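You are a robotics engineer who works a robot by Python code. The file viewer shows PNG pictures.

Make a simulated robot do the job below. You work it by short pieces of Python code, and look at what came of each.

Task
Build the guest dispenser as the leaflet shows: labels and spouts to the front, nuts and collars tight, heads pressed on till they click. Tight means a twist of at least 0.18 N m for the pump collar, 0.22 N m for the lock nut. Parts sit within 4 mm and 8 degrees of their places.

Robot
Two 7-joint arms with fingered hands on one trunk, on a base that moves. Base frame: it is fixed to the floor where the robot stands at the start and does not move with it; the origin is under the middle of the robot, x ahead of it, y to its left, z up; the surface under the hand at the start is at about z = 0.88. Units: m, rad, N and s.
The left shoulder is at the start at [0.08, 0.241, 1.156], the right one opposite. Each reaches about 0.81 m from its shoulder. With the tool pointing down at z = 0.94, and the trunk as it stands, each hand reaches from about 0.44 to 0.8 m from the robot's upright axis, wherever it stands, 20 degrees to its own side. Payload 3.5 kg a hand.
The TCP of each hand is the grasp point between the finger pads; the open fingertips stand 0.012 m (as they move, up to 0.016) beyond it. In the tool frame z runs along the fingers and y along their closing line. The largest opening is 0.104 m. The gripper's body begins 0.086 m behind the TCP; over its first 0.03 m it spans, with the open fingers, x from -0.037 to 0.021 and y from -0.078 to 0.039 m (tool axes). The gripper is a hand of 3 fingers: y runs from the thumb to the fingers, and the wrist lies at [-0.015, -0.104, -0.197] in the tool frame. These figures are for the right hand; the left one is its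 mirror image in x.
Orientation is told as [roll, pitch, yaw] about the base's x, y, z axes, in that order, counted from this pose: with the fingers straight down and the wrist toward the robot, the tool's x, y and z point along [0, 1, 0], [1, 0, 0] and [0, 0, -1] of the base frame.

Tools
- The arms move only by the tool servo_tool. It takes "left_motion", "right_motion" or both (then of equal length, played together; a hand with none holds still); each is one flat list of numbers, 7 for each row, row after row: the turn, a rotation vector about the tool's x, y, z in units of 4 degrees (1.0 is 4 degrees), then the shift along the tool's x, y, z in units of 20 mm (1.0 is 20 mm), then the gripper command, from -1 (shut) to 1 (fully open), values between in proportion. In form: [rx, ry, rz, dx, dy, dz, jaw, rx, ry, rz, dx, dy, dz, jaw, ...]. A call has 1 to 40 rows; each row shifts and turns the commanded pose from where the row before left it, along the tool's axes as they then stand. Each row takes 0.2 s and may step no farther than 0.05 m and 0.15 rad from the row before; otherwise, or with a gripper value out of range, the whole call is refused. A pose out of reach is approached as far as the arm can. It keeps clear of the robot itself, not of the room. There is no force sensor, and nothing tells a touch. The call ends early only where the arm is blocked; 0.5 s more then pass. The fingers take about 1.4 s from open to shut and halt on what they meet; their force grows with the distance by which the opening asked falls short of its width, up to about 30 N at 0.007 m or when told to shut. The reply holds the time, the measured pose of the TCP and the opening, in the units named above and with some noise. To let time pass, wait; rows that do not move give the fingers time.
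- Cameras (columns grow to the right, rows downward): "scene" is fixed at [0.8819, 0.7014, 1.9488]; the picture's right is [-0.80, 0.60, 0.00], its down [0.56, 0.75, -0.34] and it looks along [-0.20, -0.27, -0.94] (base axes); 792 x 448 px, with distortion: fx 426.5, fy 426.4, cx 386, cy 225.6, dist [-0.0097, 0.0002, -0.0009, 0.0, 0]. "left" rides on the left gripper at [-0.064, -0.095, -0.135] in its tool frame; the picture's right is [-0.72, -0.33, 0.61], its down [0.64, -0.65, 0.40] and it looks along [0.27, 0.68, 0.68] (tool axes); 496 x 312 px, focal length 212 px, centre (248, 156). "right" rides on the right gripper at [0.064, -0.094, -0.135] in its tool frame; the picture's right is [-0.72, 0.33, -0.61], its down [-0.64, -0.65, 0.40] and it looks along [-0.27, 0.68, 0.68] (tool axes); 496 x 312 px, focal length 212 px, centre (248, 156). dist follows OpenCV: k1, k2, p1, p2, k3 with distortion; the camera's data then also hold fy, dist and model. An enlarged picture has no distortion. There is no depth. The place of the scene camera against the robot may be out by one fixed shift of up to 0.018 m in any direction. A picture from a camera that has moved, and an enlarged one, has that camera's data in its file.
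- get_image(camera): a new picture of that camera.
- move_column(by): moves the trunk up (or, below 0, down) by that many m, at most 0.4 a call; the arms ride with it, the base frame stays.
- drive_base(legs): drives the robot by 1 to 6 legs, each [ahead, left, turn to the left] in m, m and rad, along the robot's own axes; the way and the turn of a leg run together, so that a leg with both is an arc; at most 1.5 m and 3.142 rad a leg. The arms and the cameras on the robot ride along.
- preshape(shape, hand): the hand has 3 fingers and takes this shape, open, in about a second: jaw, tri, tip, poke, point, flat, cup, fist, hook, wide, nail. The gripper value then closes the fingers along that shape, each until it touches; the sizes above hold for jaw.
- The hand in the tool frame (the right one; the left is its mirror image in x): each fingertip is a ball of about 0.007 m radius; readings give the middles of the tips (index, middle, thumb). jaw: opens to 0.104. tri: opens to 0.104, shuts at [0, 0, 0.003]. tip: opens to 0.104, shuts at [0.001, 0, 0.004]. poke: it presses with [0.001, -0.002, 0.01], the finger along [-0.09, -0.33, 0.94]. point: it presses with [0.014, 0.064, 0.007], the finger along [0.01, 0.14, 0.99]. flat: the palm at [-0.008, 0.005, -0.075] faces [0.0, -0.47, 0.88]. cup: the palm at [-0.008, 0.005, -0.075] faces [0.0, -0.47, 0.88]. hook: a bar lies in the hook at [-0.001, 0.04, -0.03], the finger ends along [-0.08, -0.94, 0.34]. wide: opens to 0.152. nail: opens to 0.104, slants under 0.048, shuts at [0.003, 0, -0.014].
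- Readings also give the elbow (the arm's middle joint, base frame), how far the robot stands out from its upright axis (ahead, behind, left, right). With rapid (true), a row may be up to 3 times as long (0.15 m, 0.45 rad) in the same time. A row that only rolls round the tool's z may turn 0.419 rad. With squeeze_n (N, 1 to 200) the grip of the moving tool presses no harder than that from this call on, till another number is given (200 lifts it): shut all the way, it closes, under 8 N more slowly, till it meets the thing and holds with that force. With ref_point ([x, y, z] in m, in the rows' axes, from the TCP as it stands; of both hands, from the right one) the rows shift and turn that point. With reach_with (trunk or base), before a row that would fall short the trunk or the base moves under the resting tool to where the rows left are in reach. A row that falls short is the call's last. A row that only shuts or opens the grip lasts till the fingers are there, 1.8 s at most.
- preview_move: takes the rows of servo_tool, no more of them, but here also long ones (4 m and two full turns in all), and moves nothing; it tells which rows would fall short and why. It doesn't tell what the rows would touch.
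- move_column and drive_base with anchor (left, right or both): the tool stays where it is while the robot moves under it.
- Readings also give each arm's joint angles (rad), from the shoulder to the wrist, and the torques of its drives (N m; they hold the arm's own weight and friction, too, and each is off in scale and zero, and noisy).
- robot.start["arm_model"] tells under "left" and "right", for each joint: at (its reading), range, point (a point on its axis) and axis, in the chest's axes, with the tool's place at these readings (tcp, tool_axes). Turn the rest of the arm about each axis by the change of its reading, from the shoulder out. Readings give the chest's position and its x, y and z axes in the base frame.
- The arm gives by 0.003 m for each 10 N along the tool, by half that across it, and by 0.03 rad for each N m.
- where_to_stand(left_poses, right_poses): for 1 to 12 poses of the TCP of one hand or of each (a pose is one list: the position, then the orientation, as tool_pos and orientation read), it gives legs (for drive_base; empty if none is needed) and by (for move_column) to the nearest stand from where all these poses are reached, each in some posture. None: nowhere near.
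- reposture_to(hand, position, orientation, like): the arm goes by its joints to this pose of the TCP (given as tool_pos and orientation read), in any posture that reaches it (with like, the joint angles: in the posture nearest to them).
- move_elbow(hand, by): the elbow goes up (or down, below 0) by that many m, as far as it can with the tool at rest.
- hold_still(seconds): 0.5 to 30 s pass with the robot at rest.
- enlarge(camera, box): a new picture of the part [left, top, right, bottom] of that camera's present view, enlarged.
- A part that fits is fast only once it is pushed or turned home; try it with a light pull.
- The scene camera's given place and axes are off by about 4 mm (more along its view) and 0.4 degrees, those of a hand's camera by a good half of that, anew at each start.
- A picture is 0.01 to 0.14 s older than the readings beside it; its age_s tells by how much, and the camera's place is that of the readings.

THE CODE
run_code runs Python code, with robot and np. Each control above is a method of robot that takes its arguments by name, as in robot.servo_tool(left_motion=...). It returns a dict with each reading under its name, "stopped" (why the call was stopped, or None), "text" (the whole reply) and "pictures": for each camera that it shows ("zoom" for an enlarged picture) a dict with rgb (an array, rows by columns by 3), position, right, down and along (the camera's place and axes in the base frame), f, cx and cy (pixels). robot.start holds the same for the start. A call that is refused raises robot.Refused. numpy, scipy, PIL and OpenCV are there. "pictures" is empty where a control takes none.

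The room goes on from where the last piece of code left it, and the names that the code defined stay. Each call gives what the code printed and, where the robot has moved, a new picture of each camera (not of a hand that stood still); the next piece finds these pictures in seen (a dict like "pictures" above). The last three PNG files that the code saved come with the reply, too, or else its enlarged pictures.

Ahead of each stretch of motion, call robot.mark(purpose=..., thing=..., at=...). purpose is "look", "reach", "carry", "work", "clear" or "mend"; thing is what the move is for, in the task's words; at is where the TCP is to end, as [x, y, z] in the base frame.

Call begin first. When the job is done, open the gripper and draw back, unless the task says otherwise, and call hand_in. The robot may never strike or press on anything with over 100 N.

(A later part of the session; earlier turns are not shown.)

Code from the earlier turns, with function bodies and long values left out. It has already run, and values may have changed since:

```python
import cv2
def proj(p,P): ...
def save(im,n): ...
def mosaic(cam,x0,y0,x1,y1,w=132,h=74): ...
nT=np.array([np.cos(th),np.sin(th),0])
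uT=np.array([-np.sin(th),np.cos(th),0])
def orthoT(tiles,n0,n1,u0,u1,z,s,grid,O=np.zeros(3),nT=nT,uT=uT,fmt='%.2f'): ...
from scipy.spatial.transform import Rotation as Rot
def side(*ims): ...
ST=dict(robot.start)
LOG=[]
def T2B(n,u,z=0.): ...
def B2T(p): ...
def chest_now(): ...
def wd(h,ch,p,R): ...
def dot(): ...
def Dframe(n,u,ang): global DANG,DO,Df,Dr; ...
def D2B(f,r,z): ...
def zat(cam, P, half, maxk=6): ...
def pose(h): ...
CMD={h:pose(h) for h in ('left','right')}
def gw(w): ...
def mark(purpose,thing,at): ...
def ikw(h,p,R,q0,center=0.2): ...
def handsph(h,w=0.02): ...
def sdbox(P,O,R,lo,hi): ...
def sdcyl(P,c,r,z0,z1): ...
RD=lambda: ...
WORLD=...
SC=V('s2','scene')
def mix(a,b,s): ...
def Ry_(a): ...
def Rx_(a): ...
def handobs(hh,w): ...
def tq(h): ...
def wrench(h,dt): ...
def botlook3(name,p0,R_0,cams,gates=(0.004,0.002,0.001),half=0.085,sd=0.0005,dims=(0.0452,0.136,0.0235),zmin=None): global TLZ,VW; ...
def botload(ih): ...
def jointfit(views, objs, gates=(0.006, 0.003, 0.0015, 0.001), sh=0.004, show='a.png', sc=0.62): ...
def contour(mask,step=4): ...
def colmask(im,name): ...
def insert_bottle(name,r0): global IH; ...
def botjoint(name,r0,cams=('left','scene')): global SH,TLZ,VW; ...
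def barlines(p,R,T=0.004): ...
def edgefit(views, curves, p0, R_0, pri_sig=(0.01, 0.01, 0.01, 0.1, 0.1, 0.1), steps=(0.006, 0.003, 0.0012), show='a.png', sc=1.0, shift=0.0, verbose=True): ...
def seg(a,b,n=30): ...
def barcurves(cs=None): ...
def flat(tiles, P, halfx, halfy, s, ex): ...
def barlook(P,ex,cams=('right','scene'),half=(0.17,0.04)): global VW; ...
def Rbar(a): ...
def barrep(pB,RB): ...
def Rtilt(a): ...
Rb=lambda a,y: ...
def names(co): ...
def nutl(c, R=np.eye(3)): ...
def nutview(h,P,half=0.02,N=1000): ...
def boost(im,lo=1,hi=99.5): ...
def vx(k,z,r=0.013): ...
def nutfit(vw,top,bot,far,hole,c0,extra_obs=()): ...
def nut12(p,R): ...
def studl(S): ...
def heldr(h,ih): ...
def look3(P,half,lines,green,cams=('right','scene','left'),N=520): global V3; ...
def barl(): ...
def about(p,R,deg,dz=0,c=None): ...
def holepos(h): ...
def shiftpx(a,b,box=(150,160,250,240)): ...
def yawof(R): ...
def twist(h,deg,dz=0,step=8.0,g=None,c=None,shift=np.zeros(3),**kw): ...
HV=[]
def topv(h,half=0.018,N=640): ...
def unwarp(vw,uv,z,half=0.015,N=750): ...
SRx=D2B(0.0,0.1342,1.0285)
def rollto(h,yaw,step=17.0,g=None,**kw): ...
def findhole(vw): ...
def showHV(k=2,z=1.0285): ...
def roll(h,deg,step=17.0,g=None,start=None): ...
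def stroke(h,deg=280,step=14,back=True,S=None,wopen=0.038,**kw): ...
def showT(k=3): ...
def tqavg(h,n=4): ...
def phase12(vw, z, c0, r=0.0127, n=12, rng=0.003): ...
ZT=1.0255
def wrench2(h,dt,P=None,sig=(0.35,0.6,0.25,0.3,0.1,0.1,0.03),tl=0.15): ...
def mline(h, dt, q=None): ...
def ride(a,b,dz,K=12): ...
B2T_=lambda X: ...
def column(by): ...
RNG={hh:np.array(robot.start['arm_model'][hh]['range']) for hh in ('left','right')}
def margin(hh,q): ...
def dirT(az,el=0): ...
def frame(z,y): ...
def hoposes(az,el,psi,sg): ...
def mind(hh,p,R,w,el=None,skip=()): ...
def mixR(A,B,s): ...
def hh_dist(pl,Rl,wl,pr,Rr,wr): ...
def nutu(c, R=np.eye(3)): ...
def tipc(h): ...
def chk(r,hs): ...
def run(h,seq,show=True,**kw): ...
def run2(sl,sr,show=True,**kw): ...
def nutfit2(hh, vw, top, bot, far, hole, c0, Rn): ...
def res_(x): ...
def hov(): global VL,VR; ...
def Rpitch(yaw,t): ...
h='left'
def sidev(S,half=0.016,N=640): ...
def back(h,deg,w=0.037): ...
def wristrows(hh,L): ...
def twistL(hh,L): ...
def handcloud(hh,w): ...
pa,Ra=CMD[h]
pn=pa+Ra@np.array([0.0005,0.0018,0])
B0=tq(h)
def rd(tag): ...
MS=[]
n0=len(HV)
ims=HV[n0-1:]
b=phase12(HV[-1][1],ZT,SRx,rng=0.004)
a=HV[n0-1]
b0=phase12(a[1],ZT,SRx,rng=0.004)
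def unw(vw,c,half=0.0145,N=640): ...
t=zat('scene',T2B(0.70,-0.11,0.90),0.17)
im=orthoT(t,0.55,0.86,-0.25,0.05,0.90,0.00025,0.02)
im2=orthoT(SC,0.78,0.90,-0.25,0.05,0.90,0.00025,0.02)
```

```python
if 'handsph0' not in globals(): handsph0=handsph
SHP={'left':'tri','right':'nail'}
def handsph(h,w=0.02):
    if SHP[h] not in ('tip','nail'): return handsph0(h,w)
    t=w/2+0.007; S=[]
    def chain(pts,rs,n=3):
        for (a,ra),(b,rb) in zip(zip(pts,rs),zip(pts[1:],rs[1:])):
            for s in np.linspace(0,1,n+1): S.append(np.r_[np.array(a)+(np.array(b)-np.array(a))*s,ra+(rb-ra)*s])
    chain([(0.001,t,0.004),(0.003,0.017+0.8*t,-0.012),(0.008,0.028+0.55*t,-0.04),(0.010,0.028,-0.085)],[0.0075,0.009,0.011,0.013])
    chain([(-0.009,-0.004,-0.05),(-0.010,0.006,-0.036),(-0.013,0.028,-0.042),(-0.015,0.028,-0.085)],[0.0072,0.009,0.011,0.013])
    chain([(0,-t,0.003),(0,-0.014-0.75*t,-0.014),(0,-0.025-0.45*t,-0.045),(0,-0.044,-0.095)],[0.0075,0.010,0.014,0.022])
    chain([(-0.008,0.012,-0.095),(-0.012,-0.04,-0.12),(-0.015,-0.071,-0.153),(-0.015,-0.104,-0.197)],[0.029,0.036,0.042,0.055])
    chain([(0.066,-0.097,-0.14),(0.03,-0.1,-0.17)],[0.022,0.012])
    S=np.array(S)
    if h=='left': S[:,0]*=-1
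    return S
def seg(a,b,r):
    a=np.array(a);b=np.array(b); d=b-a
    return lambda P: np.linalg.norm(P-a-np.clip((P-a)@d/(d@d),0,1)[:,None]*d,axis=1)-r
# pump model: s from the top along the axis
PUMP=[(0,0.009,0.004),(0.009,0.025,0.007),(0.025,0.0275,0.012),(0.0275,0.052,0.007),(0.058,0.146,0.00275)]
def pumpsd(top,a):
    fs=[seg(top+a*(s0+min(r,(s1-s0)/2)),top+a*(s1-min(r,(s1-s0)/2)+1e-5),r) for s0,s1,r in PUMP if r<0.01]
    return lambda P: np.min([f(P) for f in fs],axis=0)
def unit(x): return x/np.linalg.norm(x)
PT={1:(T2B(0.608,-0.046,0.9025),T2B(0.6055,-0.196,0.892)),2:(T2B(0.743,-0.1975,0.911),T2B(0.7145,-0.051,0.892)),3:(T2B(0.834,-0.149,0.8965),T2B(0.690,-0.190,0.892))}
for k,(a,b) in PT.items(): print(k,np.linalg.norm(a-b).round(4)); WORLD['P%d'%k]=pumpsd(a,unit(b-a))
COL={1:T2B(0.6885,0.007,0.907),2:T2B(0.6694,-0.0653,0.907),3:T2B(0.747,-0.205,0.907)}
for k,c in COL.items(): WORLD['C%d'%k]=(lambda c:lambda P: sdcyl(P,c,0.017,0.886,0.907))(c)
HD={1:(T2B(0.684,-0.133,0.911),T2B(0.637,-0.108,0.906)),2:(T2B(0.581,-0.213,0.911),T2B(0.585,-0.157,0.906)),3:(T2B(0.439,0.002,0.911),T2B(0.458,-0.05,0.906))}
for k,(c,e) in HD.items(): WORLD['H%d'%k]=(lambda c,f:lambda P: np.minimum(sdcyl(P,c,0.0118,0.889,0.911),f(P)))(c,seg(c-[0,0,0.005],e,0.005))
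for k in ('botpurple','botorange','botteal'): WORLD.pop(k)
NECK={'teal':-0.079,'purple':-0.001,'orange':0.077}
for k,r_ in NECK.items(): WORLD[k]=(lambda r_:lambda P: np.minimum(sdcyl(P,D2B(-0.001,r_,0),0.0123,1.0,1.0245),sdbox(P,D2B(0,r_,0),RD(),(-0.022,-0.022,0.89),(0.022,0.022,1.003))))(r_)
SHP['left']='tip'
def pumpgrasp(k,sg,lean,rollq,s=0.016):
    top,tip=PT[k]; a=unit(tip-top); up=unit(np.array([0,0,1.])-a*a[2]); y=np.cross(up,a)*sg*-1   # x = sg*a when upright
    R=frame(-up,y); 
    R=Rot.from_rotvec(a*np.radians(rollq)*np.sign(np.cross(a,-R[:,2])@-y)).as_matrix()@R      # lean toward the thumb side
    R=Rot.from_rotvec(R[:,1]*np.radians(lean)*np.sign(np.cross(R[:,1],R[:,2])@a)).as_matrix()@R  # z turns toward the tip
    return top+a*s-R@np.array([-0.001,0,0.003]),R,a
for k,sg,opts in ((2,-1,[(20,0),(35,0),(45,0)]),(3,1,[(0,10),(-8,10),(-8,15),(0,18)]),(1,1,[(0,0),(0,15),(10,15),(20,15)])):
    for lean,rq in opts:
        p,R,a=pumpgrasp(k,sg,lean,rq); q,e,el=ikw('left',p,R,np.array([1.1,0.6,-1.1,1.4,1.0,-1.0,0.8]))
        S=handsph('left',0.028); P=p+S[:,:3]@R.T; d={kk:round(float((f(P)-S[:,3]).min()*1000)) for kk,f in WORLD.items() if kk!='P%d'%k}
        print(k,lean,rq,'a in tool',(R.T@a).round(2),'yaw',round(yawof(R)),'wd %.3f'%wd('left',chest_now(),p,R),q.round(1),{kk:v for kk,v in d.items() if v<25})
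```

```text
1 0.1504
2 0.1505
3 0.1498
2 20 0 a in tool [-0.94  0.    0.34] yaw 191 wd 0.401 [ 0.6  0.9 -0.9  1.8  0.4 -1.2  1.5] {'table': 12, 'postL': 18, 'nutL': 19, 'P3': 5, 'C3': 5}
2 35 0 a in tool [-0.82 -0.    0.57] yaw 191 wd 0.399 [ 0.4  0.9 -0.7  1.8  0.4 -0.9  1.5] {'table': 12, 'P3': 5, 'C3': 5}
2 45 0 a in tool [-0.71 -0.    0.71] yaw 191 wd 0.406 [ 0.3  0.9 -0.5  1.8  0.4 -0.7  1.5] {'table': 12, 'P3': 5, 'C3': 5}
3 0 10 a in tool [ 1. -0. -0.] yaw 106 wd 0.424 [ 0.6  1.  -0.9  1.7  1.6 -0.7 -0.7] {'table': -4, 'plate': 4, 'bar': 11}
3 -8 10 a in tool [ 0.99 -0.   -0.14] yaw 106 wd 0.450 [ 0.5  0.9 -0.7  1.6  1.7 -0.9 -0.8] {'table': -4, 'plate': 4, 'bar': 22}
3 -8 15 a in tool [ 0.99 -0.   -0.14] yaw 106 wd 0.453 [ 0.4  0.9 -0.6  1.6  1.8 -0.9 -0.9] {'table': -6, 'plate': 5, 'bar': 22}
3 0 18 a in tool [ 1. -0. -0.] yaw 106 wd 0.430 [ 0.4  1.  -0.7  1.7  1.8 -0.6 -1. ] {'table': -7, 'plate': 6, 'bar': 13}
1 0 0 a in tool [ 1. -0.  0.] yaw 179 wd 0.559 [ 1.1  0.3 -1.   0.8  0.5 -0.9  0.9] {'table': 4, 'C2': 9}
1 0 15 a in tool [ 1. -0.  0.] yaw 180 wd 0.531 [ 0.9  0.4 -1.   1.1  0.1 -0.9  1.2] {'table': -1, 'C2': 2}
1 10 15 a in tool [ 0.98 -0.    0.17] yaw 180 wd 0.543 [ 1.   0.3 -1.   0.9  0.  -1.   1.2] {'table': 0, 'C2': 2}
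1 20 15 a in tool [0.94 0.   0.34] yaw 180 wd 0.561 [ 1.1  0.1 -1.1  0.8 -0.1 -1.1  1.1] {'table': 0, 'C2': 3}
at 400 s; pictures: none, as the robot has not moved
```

```python
import inspect,time
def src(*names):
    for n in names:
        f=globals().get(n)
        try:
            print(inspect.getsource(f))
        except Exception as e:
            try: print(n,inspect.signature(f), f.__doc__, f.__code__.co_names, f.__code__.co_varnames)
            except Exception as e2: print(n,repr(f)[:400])
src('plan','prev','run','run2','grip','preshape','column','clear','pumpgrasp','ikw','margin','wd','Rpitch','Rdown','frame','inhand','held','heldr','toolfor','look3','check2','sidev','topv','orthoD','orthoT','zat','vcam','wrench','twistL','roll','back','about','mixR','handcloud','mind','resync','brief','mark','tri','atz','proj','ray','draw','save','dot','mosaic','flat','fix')
```

```text
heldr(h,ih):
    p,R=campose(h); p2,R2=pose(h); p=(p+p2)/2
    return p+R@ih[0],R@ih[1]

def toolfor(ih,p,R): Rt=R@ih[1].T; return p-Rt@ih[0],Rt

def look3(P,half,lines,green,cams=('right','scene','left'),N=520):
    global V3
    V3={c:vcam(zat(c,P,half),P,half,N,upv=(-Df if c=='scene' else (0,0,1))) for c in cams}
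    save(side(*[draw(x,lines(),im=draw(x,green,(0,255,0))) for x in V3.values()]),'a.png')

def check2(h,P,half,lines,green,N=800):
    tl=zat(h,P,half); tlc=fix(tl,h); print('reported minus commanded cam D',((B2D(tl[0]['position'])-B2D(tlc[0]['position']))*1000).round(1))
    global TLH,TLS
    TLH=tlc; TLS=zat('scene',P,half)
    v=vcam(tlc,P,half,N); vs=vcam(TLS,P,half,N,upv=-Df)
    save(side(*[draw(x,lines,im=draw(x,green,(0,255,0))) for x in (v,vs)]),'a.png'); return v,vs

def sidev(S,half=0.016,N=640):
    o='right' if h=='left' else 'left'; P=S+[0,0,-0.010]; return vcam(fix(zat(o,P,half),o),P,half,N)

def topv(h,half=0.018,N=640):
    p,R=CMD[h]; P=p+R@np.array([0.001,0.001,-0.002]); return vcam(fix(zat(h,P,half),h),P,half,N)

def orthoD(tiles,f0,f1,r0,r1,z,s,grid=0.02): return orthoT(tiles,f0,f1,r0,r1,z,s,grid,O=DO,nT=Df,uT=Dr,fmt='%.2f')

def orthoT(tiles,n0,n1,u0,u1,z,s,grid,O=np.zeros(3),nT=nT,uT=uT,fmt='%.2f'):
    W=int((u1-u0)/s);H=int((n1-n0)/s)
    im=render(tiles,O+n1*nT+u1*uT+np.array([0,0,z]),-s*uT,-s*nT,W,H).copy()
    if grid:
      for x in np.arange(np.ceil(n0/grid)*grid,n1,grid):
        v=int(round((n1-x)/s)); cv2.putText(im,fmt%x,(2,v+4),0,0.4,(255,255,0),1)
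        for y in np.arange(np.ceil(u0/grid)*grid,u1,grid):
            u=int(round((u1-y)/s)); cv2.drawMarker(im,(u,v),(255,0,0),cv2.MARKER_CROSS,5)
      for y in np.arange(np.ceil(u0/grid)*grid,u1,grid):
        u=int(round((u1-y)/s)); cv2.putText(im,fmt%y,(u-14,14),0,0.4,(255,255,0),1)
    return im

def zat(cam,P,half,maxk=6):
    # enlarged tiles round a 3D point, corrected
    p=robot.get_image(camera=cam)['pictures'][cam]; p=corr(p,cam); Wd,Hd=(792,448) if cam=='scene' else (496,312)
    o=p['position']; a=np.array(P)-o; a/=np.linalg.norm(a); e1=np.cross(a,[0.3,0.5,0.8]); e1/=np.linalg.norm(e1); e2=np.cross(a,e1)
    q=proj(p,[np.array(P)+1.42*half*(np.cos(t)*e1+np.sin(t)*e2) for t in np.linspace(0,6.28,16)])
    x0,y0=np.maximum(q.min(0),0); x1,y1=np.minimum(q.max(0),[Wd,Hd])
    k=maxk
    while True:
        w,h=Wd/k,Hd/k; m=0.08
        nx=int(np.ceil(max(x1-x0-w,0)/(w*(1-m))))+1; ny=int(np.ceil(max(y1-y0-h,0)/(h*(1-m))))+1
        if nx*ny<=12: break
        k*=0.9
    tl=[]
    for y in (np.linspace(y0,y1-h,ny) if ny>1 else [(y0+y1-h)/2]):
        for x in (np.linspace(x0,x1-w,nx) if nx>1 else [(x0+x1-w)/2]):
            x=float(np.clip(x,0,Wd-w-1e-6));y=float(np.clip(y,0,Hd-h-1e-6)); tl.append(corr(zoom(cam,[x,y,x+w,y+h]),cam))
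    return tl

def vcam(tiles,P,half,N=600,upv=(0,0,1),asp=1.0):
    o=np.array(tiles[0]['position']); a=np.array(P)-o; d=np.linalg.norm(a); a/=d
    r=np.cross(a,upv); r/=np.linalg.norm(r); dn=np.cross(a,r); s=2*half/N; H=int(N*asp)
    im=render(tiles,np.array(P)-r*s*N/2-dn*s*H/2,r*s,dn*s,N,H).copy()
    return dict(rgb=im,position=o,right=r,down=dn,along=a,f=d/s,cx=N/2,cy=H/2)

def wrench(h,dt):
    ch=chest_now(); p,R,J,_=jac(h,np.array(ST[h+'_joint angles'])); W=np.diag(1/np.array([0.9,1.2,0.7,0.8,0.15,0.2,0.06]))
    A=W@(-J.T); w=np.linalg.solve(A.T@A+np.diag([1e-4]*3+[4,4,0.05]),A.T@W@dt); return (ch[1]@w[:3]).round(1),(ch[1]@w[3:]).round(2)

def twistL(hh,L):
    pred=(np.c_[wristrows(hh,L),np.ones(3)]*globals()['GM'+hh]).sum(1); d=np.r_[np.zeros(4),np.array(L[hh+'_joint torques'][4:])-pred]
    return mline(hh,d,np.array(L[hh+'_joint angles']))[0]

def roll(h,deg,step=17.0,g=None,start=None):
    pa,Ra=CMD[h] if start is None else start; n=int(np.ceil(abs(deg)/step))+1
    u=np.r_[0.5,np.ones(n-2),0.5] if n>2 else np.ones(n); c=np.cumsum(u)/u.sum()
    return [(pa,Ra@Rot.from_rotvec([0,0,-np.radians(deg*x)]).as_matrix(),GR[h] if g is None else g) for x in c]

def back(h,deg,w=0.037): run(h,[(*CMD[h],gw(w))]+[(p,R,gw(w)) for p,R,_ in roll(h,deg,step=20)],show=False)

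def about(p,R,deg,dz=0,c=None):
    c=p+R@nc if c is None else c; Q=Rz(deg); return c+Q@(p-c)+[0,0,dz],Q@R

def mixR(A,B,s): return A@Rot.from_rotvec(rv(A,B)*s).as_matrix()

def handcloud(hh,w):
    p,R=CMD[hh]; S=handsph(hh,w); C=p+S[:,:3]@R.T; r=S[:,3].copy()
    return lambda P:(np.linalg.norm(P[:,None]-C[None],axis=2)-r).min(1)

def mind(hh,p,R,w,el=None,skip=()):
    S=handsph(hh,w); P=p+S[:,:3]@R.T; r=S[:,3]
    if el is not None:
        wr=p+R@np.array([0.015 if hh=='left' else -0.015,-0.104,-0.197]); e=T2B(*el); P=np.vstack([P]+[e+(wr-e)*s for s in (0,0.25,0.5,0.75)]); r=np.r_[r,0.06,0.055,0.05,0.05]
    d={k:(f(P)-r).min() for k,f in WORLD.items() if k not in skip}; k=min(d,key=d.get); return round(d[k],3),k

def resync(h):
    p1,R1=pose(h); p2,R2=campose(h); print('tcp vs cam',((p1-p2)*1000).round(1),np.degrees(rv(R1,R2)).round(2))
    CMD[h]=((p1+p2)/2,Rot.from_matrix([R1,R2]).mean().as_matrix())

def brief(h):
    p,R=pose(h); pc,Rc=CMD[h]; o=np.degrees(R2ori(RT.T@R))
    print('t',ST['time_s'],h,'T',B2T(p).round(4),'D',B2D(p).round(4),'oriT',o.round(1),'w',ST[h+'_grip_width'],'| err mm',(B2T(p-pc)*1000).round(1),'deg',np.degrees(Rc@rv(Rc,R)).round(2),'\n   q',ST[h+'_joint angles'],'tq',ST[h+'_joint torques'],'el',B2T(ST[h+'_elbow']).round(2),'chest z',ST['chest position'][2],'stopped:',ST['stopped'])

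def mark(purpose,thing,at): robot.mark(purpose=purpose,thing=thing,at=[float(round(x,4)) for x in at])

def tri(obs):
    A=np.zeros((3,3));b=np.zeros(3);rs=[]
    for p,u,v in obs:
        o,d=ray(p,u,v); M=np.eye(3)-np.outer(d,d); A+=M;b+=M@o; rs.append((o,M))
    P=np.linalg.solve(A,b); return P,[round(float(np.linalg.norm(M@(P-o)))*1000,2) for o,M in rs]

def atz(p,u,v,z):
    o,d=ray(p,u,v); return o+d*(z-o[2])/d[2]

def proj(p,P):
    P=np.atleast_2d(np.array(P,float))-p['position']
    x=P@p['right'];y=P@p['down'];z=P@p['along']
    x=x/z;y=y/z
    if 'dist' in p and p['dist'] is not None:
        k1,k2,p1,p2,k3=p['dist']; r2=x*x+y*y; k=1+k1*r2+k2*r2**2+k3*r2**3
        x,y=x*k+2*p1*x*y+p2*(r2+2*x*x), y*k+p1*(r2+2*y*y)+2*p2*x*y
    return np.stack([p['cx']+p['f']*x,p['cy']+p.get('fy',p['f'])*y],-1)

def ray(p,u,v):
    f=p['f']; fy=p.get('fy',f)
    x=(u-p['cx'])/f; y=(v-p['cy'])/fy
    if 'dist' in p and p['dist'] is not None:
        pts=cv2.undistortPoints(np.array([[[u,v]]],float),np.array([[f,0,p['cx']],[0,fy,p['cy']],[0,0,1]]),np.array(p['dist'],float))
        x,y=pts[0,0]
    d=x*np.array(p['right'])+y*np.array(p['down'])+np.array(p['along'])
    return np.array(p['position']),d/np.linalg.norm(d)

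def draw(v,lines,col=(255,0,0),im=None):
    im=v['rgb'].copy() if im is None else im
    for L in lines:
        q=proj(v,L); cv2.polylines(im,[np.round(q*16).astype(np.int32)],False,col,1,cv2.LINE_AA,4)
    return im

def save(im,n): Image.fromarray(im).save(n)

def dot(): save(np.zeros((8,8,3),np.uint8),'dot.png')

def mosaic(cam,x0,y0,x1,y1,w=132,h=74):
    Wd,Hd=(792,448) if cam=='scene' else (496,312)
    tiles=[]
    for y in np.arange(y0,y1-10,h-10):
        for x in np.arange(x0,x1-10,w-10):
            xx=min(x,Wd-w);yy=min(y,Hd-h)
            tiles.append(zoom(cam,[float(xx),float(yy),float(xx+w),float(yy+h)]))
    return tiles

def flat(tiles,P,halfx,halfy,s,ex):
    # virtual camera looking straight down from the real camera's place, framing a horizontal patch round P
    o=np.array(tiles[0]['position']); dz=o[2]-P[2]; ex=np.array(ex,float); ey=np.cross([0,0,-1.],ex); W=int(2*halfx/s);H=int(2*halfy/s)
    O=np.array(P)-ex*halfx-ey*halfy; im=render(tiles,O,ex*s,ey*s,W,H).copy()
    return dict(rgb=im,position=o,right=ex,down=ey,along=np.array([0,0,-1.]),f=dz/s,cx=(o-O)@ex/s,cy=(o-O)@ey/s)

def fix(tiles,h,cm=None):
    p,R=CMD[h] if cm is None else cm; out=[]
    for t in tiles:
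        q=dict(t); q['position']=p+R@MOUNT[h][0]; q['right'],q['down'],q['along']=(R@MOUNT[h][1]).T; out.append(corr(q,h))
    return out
at 400 s; pictures: none, as the robot has not moved
```

```python
g=robot.get_image(camera='scene')['pictures']['scene']; save(cv2.resize(g['rgb'],None,fx=1.6,fy=1.6,interpolation=cv2.INTER_CUBIC),'a.png')
g=robot.get_image(camera='right')['pictures']['right']; g2=robot.get_image(camera='left')['pictures']['left']; save(cv2.resize(side(g['rgb'],g2['rgb']),None,fx=1.5,fy=1.5),'b.png')
im=orthoT(SC,0.38,1.02,-0.30,0.40,0.90,0.0006,0.05); save(im,'c.png')
import os; print([f for f in os.listdir('.') if f.endswith('png')])
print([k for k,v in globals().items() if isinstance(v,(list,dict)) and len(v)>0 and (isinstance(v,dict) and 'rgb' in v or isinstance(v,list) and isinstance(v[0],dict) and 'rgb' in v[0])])
```

```text
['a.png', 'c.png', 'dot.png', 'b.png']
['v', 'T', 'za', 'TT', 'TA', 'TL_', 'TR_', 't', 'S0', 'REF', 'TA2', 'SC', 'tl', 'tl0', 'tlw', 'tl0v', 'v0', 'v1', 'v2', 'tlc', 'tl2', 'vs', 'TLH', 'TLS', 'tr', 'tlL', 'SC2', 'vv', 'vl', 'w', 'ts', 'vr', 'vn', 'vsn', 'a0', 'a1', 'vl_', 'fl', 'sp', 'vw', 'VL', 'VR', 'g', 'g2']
at 400 s; pictures: a.png, b.png, c.png
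```

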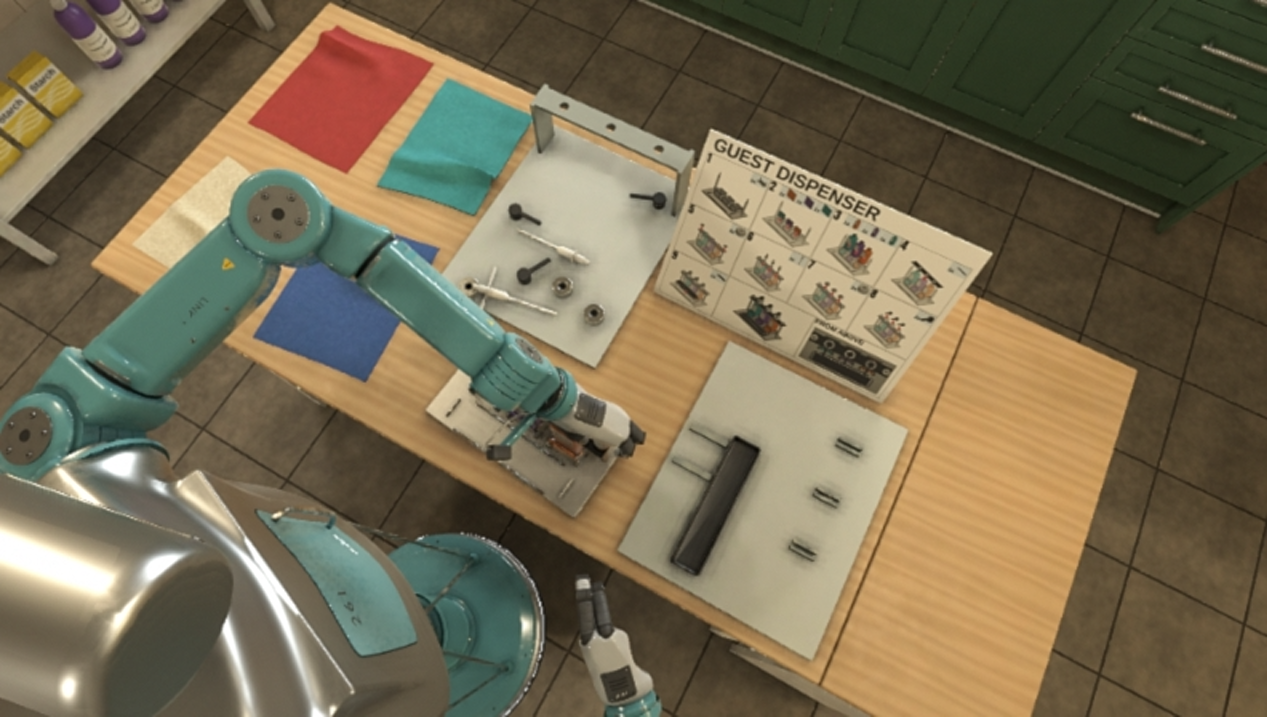

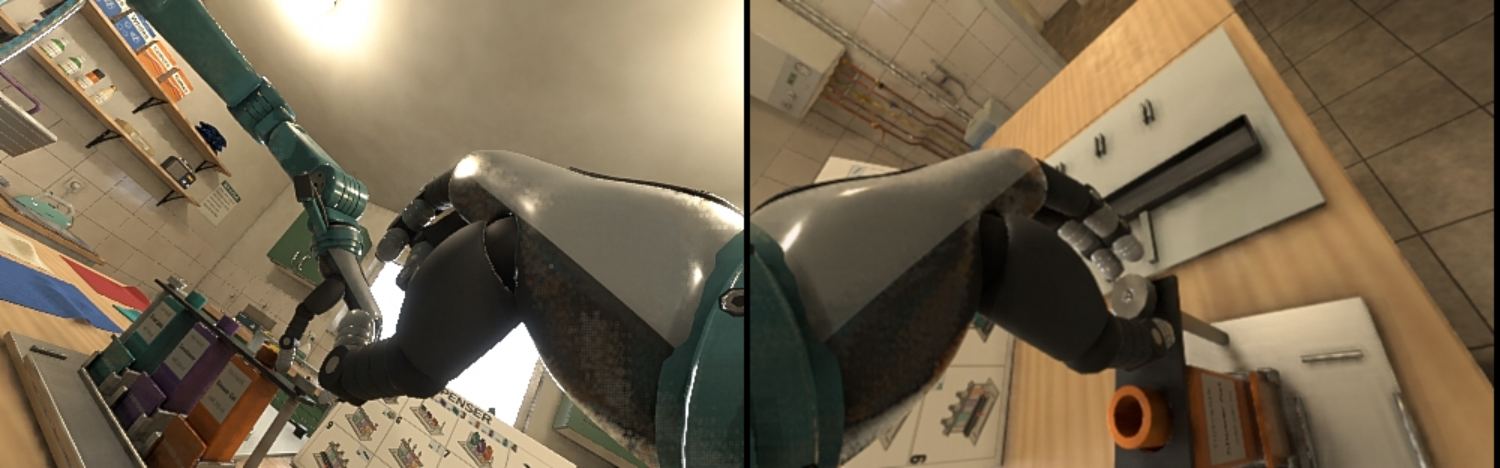

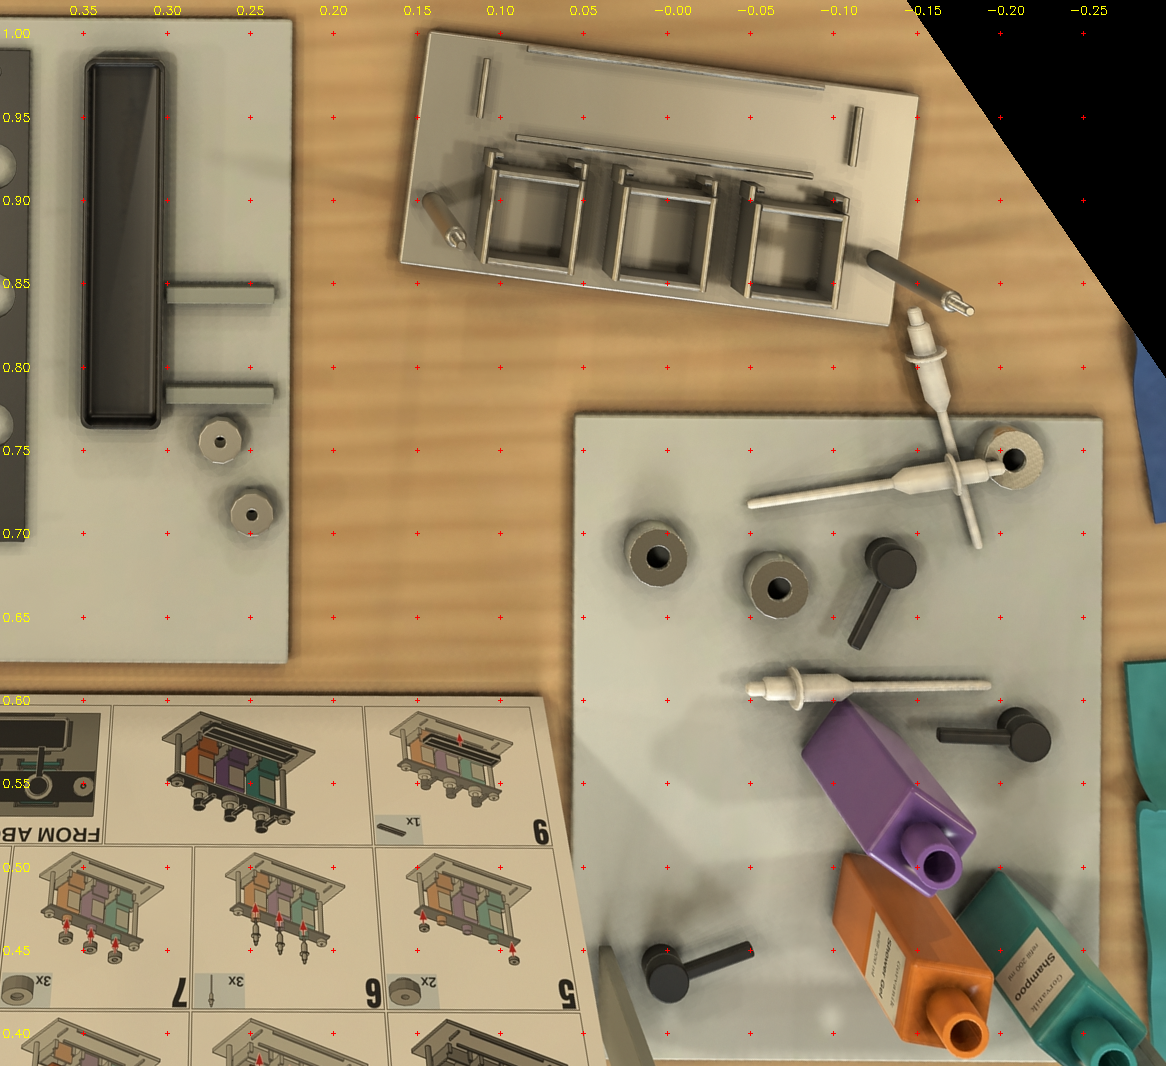

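```python
tl=mosaic('scene',405,100,630,260)
im=orthoT(tl,0.33,0.62,0.04,0.56,0.90,0.00035,0)[::-1,::-1]; save(np.ascontiguousarray(im),'a.png')
tl=zat('scene',T2B(0.69,-0.11,0.9),0.11)
im=orthoT(tl,0.55,0.86,-0.26,0.04,0.902,0.0003,0.02); save(im,'b.png')
```

```text
at 400 s; pictures: a.png, b.png
```

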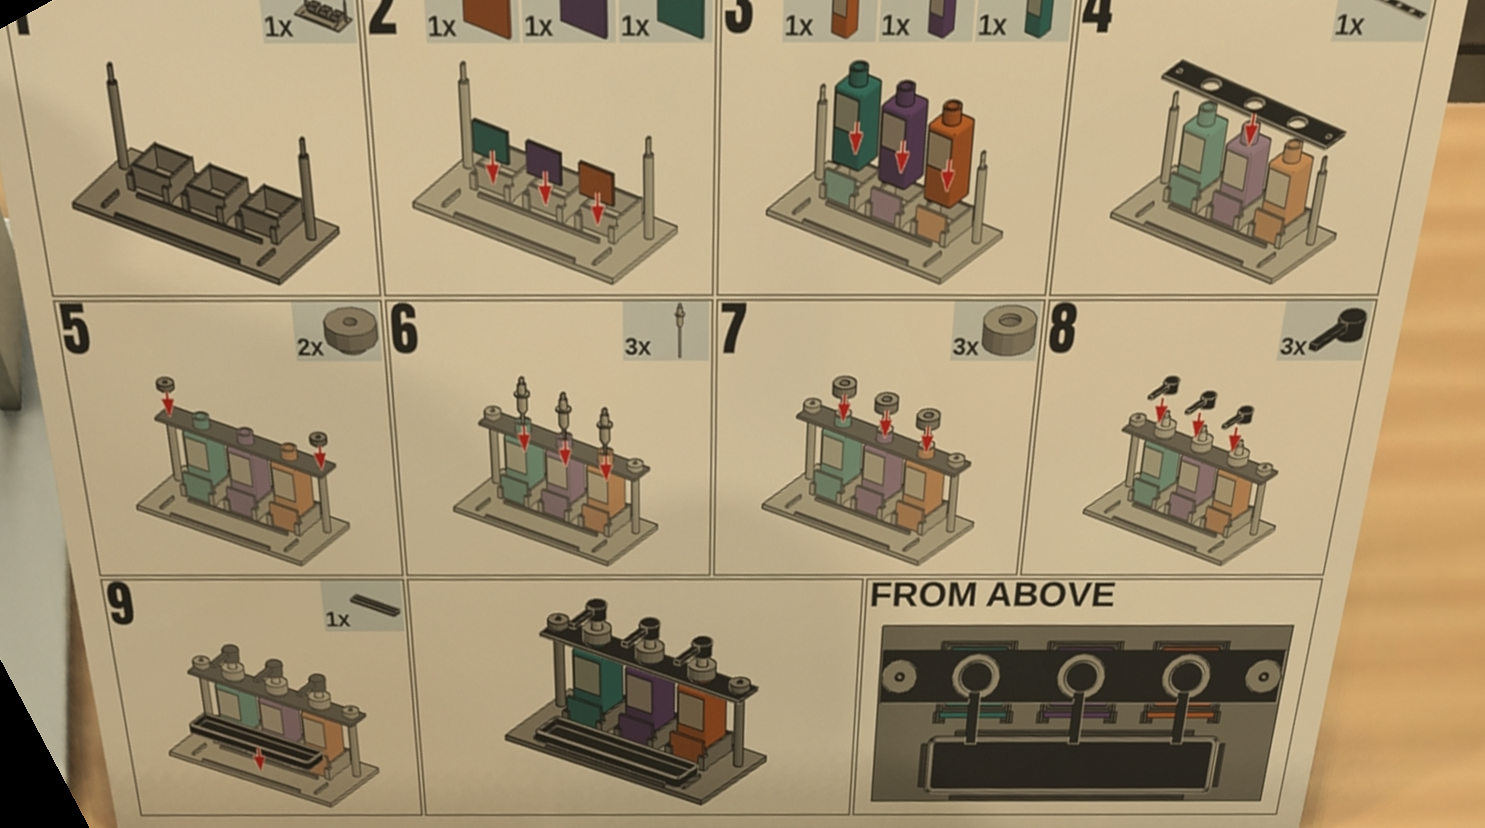

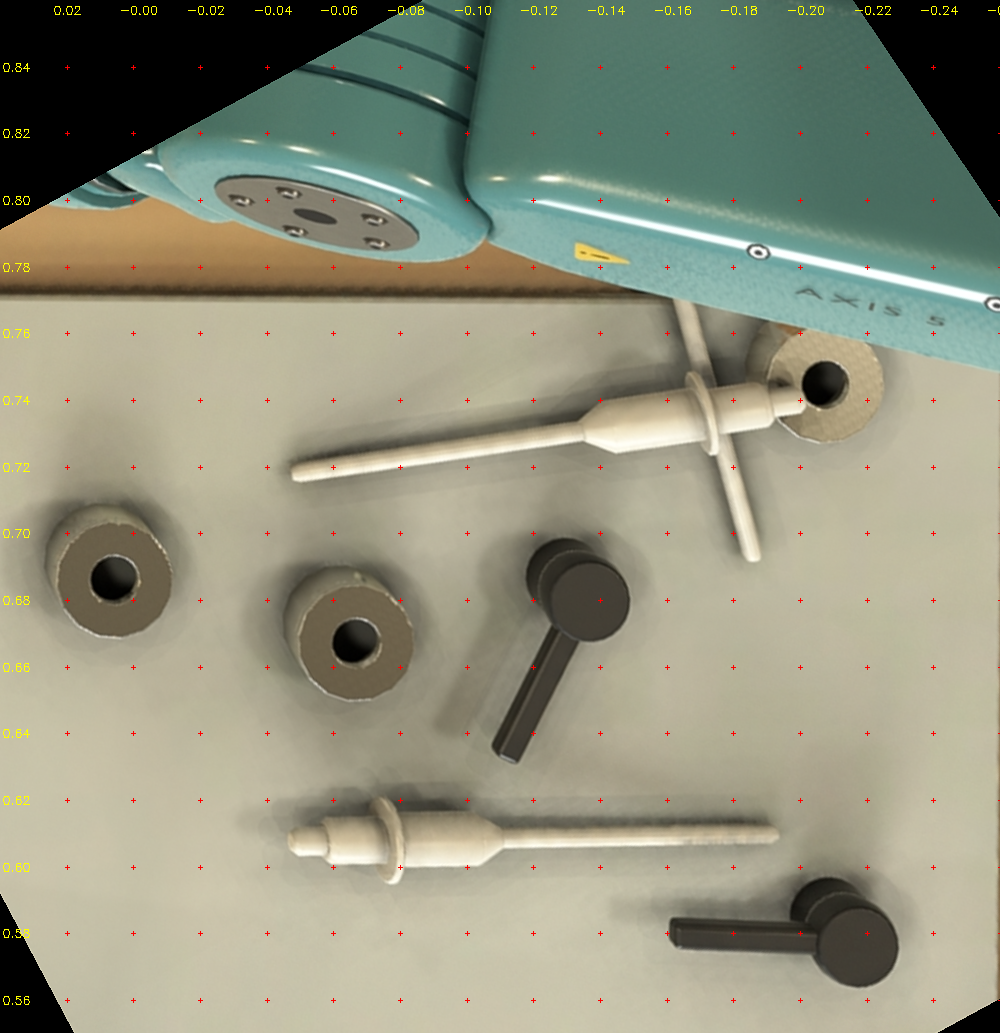

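```python
h='left'
print(NECK, WORLD.keys())
print(RNG['left'])
WORLD.pop('righthand',None)
def pumpIH(k,sg,lean,rollq,s=0.016):
    p,R,a=pumpgrasp(k,sg,lean,rollq,s); top=PT[k][0]
    return p,R,R.T@(top-p),R.T@a
def upright(aT,az):
    # tool rotation with the pump axis straight down and the tool z at azimuth az (T)
    z=np.array([0,0,1.]); e=unit(z-aT*(aT@z)); A=np.array([aT,e,np.cross(aT,e)]).T
    d=np.array([0,0,-1.]); e2=np.cos(np.radians(az))*nT+np.sin(np.radians(az))*uT; B=np.array([d,e2,np.cross(d,e2)]).T
    return B@A.T
print(np.cross(nT,uT))
q0=np.array(ST['left_joint angles']); print(q0)
for k,sg,lean,rq in (('P2',-1,40,0),('P3',1,0,10),('P1',1,0,5)):
    p,R,tT,aT=pumpIH(k,sg,lean,rq); qg,e,el=ikw(h,p,R,q0); print(k,'grasp',qg.round(2),np.round(e,4),margin(h,qg).min().round(2),el.round(2),'wd',wd(h,chest_now(),p,R).round(3))
    for r in (-0.079,-0.001,0.077):
        out=[]
        for az in range(60,260,15):
            Ri=upright(aT,az); ms=[]; q=qg.copy()
            # follow a path
            pl=p+[0,0,0.10]; ph=D2B(0,r,1.0245+0.165)-Ri@tT; pe=D2B(0,r,1.052)-Ri@tT
            ok=True
            for pp,RR in [(p+(pl-p)*s,R) for s in (0.5,1)]+[(pl+(ph-pl)*s,mixR(R,Ri,s)) for s in np.linspace(0.2,1,5)]+[(ph+(pe-ph)*s,Ri) for s in (0.5,1)]:
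                q,e,el=ikw(h,pp,RR,q); ms.append(margin(h,q).min() if np.max(e)<0.003 else -1)
            out.append('%d:%.2f/%.2f/%d'%(az,min(ms),wd(h,chest_now(),pe,Ri),mind(h,pe,Ri,0.014,el,skip=('P1','P2','P3'))[0]*1000))
        print('  ',r,' '.join(out))
dot()
```

```text
{'teal': -0.079, 'purple': -0.001, 'orange': 0.077} dict_keys(['table', 'plate', 'wells', 'postR', 'postL', 'leaflet', 'rack', 'rackleg', 'rackleg2', 'tags', 'bar', 'tray', 'strip', 'nutR', 'nutL', 'righthand', 'P1', 'P2', 'P3', 'C1', 'C2', 'C3', 'H1', 'H2', 'H3', 'teal', 'purple', 'orange'])
[[-1.15192  2.96706]
 [-0.40143  2.56563]
 [-2.56563  2.56563]
 [ 0.03491  2.51327]
 [-2.86234  2.86234]
 [-2.00713  2.00713]
 [-3.00197  3.00197]]
[ 0. -0.  1.]
[ 1.824  0.201 -2.028  1.649  1.258 -0.599  0.764]
Traceback (most recent call last):
  File "code191", line 16, in <module>
    p,R,tT,aT=pumpIH(k,sg,lean,rq); qg,e,el=ikw(h,p,R,q0); print(k,'grasp',qg.round(2),np.round(e,4),margin(h,qg).min().round(2),el.round(2),'wd',wd(h,chest_now(),p,R).round(3))
              ~~~~~~^^^^^^^^^^^^^^
  File "code191", line 6, in pumpIH
    p,R,a=pumpgrasp(k,sg,lean,rollq,s); top=PT[k][0]
          ~~~~~~~~~^^^^^^^^^^^^^^^^^^^
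  File "code186", line 37, in pumpgrasp
    top,tip=PT[k]; a=unit(tip-top); up=unit(np.array([0,0,1.])-a*a[2]); y=np.cross(up,a)*sg*-1   # x = sg*a when upright
            ~~^^^
KeyError: 'P2'
at 400 s; pictures: none, as the robot has not moved
```

```python
print({k:(B2T(v[0]).round(4),B2T(v[1]).round(4)) for k,v in PT.items()}); print(COL,HD)
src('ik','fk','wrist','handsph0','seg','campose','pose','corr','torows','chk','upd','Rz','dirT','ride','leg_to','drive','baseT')
def scan(k,sg,lean,rq,rs=(-0.079,-0.001,0.077),azs=range(60,260,15)):
    p,R,tT,aT=pumpIH(k,sg,lean,rq); qg,e,el=ikw(h,p,R,q0); print(k,'grasp',qg.round(2),np.round(e,4),margin(h,qg).min().round(2),el.round(2),'wd',wd(h,chest_now(),p,R).round(3))
    for r in rs:
        out=[]
        for az in azs:
            Ri=upright(aT,az); ms=[]; q=qg.copy()
            pl=p+[0,0,0.10]; ph=D2B(0,r,1.0245+0.165)-Ri@tT; pe=D2B(0,r,1.052)-Ri@tT
            for pp,RR in [(p+(pl-p)*s,R) for s in (0.5,1)]+[(pl+(ph-pl)*s,mixR(R,Ri,s)) for s in np.linspace(0.2,1,5)]+[(ph+(pe-ph)*s,Ri) for s in (0.5,1)]:
                q,e,el=ikw(h,pp,RR,q); ms.append(margin(h,q).min() if np.max(e)<0.003 else -1)
            out.append('%d:%.2f/%.2f/%d'%(az,min(ms),wd(h,chest_now(),pe,Ri),mind(h,pe,Ri,0.014,el,skip=('P1','P2','P3'))[0]*1000))
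        print('  ',r,' '.join(out))
dot()
```

```text
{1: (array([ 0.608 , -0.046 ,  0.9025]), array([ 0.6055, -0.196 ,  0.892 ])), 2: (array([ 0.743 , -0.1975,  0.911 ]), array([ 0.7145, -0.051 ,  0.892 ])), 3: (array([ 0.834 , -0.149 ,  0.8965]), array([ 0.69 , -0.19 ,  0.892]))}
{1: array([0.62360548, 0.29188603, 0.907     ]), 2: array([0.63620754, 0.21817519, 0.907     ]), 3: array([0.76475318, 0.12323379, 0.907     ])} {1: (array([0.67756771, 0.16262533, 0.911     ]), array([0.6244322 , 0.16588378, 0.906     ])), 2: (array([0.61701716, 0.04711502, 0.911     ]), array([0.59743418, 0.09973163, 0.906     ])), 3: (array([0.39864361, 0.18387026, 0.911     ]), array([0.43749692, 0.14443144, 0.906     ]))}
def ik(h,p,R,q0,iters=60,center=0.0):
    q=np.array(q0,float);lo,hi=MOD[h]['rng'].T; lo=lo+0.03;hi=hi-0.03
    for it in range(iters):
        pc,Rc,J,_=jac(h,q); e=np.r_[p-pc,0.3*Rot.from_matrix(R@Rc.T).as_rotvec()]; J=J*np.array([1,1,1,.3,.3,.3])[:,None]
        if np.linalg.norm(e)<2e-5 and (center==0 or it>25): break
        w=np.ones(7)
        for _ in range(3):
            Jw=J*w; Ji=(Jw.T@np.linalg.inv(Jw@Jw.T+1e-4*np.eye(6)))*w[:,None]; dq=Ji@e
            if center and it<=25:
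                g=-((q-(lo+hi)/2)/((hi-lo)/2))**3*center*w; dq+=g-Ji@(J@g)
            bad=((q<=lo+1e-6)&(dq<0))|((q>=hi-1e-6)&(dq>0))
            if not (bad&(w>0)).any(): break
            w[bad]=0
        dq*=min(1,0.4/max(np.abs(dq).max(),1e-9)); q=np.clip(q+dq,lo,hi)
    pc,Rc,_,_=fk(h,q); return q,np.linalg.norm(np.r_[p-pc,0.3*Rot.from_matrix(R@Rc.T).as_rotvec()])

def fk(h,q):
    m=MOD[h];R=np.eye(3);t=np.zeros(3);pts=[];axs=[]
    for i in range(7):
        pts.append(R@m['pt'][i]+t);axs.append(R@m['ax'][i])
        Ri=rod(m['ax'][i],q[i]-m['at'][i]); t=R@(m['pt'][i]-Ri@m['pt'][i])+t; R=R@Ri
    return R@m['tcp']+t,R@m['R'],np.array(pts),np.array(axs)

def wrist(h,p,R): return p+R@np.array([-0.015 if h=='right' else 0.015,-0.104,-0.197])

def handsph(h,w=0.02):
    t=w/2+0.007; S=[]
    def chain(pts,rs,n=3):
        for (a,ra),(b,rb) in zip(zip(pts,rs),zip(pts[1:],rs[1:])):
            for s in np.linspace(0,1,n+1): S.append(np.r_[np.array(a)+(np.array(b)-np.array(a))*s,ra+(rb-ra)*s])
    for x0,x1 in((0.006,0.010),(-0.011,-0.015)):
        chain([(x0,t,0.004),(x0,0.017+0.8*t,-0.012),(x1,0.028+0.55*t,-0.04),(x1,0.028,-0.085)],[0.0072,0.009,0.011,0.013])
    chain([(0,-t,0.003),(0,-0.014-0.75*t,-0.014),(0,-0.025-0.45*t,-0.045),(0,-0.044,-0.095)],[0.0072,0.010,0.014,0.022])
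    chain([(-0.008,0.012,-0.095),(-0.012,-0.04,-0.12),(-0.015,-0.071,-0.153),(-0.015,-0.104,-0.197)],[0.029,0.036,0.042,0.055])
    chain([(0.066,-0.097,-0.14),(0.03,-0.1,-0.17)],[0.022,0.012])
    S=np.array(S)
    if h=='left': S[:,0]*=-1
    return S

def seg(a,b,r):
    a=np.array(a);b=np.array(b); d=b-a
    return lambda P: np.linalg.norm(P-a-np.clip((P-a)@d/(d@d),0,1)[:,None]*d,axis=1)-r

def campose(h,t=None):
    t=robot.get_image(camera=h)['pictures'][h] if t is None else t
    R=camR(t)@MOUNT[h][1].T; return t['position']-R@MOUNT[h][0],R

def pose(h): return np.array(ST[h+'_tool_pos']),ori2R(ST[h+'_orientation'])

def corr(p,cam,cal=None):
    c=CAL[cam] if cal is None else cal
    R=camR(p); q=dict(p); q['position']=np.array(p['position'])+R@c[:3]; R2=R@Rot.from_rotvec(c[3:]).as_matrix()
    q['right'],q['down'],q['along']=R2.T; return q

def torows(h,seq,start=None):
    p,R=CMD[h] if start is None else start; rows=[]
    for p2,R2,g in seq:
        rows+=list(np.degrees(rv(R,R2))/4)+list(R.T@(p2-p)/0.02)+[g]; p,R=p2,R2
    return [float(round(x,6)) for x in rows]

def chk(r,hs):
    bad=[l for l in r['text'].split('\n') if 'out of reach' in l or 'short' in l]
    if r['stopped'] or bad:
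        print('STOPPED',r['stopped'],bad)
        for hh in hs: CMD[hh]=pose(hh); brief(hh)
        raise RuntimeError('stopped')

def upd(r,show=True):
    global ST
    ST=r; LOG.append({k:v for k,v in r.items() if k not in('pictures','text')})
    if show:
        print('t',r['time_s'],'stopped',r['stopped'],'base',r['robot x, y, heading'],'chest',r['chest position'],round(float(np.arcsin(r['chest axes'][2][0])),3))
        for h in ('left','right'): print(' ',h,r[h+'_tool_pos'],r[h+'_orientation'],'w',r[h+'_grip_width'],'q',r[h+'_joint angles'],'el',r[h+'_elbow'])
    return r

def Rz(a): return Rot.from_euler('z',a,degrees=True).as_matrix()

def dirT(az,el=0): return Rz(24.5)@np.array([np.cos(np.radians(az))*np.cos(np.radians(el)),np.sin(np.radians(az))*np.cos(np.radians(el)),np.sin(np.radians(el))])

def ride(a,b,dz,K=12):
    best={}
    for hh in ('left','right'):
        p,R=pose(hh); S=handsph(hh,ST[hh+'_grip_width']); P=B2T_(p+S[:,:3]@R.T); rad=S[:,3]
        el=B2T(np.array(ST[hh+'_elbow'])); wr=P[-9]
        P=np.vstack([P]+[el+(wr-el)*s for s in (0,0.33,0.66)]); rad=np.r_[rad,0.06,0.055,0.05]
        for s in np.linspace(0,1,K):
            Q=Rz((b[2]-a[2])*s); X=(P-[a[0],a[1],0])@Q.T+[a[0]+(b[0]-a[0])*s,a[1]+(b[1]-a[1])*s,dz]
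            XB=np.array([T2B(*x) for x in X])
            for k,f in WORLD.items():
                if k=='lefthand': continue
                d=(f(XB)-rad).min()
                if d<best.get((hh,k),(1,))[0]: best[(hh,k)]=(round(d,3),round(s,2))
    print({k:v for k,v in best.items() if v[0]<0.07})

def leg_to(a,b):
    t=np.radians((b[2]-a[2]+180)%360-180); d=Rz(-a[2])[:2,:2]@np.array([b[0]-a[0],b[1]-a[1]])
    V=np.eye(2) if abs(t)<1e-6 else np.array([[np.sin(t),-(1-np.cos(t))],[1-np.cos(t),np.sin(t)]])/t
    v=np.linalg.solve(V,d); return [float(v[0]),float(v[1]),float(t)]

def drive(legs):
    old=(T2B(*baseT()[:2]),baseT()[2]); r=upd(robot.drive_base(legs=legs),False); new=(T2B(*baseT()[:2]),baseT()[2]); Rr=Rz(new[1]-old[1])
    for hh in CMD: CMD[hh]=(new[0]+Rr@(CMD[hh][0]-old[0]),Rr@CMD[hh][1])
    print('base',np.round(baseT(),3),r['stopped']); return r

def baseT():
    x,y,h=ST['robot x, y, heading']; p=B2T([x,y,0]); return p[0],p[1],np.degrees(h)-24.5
at 400 s; pictures: dot.png
```

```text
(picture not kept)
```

```python
t0=time.time()
scan(2,-1,40,0); scan(3,1,0,10); scan(1,1,0,5); print(time.time()-t0); dot()
```

```text
2 grasp [ 0.58  1.07 -0.99  1.82  0.35 -0.69  1.8 ] 0.0 0.69 [ 1.03 -0.49  1.15] wd 0.402
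   -0.079 60:-1.00/0.52/4 75:-1.00/0.49/4 90:-1.00/0.45/4 105:0.40/0.41/4 120:0.35/0.37/4 135:0.26/0.33/4 150:0.11/0.29/4 165:-1.00/0.26/4 180:-1.00/0.24/3 195:-1.00/0.25/3 210:0.06/0.27/3 225:0.05/0.31/3 240:0.08/0.35/3 255:0.08/0.39/3
   -0.001 60:-1.00/0.54/4 75:-1.00/0.50/4 90:-1.00/0.46/4 105:0.39/0.42/4 120:0.33/0.37/4 135:0.24/0.33/4 150:0.15/0.30/4 165:0.09/0.28/4 180:0.08/0.28/3 195:0.13/0.30/3 210:0.15/0.33/3 225:0.11/0.37/3 240:0.09/0.41/3 255:0.04/0.46/3
   0.077 60:-1.00/0.57/4 75:-1.00/0.53/4 90:-1.00/0.48/4 105:0.38/0.44/4 120:0.32/0.40/4 135:0.26/0.36/4 150:0.20/0.33/4 165:0.18/0.32/4 180:0.19/0.33/3 195:0.24/0.36/3 210:0.19/0.39/3 225:0.12/0.43/3 240:0.06/0.48/3 255:0.03/0.52/3
3 grasp [ 1.68  0.98 -2.4   1.71  0.08  0.16  1.27] 0.0 0.16 [ 0.95 -0.45  1.28] wd 0.424
   -0.079 60:0.11/0.43/-9 75:0.11/0.39/-10 90:0.10/0.35/-9 105:-1.00/0.33/-16 120:-1.00/0.32/-17 135:-1.00/0.33/-4 150:-1.00/0.35/3 165:0.07/0.39/3 180:0.06/0.44/3 195:-1.00/0.48/3 210:-1.00/0.53/3 225:-1.00/0.57/-35 240:-1.00/0.61/-47 255:-1.00/0.64/-24
   -0.001 60:0.11/0.43/-42 75:0.11/0.39/-27 90:0.11/0.36/-20 105:0.04/0.34/-16 120:0.06/0.34/-4 135:0.06/0.36/0 150:0.09/0.40/3 165:0.05/0.44/3 180:-1.00/0.49/3 195:-1.00/0.54/3 210:-1.00/0.59/3 225:-1.00/0.63/-18 240:-1.00/0.66/-42 255:-1.00/0.69/-27
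   0.077 60:0.11/0.44/-47 75:0.11/0.40/-24 90:0.11/0.38/-20 105:0.11/0.37/-16 120:0.11/0.38/-4 135:0.10/0.41/0 150:0.04/0.46/3 165:-1.00/0.50/3 180:-1.00/0.55/3 195:-1.00/0.60/3 210:-1.00/0.65/-5 225:-1.00/0.69/-14 240:-1.00/0.72/-9 255:-1.00/0.74/-10
1 grasp [ 1.14  0.37 -1.25  0.9   0.5  -0.89  1.13] 0.0 0.77 [ 0.93 -0.28  1.16] wd 0.548
   -0.079 60:0.52/0.43/-9 75:0.29/0.39/-10 90:0.10/0.35/-9 105:-1.00/0.33/-16 120:-1.00/0.32/-17 135:-1.00/0.33/-4 150:0.08/0.35/3 165:0.08/0.39/3 180:0.06/0.44/3 195:-1.00/0.48/3 210:-1.00/0.53/3 225:-1.00/0.57/-35 240:-1.00/0.61/-47 255:-1.00/0.64/-50
   -0.001 60:0.51/0.43/-42 75:0.29/0.39/-27 90:0.13/0.36/-20 105:0.04/0.34/-16 120:0.06/0.34/-4 135:0.12/0.36/0 150:0.09/0.40/3 165:0.05/0.44/3 180:-1.00/0.49/3 195:-1.00/0.54/3 210:-1.00/0.59/3 225:-1.00/0.63/-18 240:-1.00/0.66/-42 255:-1.00/0.69/-50
   0.077 60:0.56/0.44/-47 75:0.36/0.40/-24 90:0.24/0.38/-20 105:0.20/0.37/-16 120:0.22/0.38/-4 135:0.10/0.41/0 150:0.04/0.46/3 165:-1.00/0.50/3 180:-1.00/0.55/3 195:-1.00/0.60/3 210:-1.00/0.65/-5 225:-1.00/0.69/-14 240:-1.00/0.72/-9 255:-1.00/0.74/-10
29.758189916610718
at 400 s; pictures: dot.png
```

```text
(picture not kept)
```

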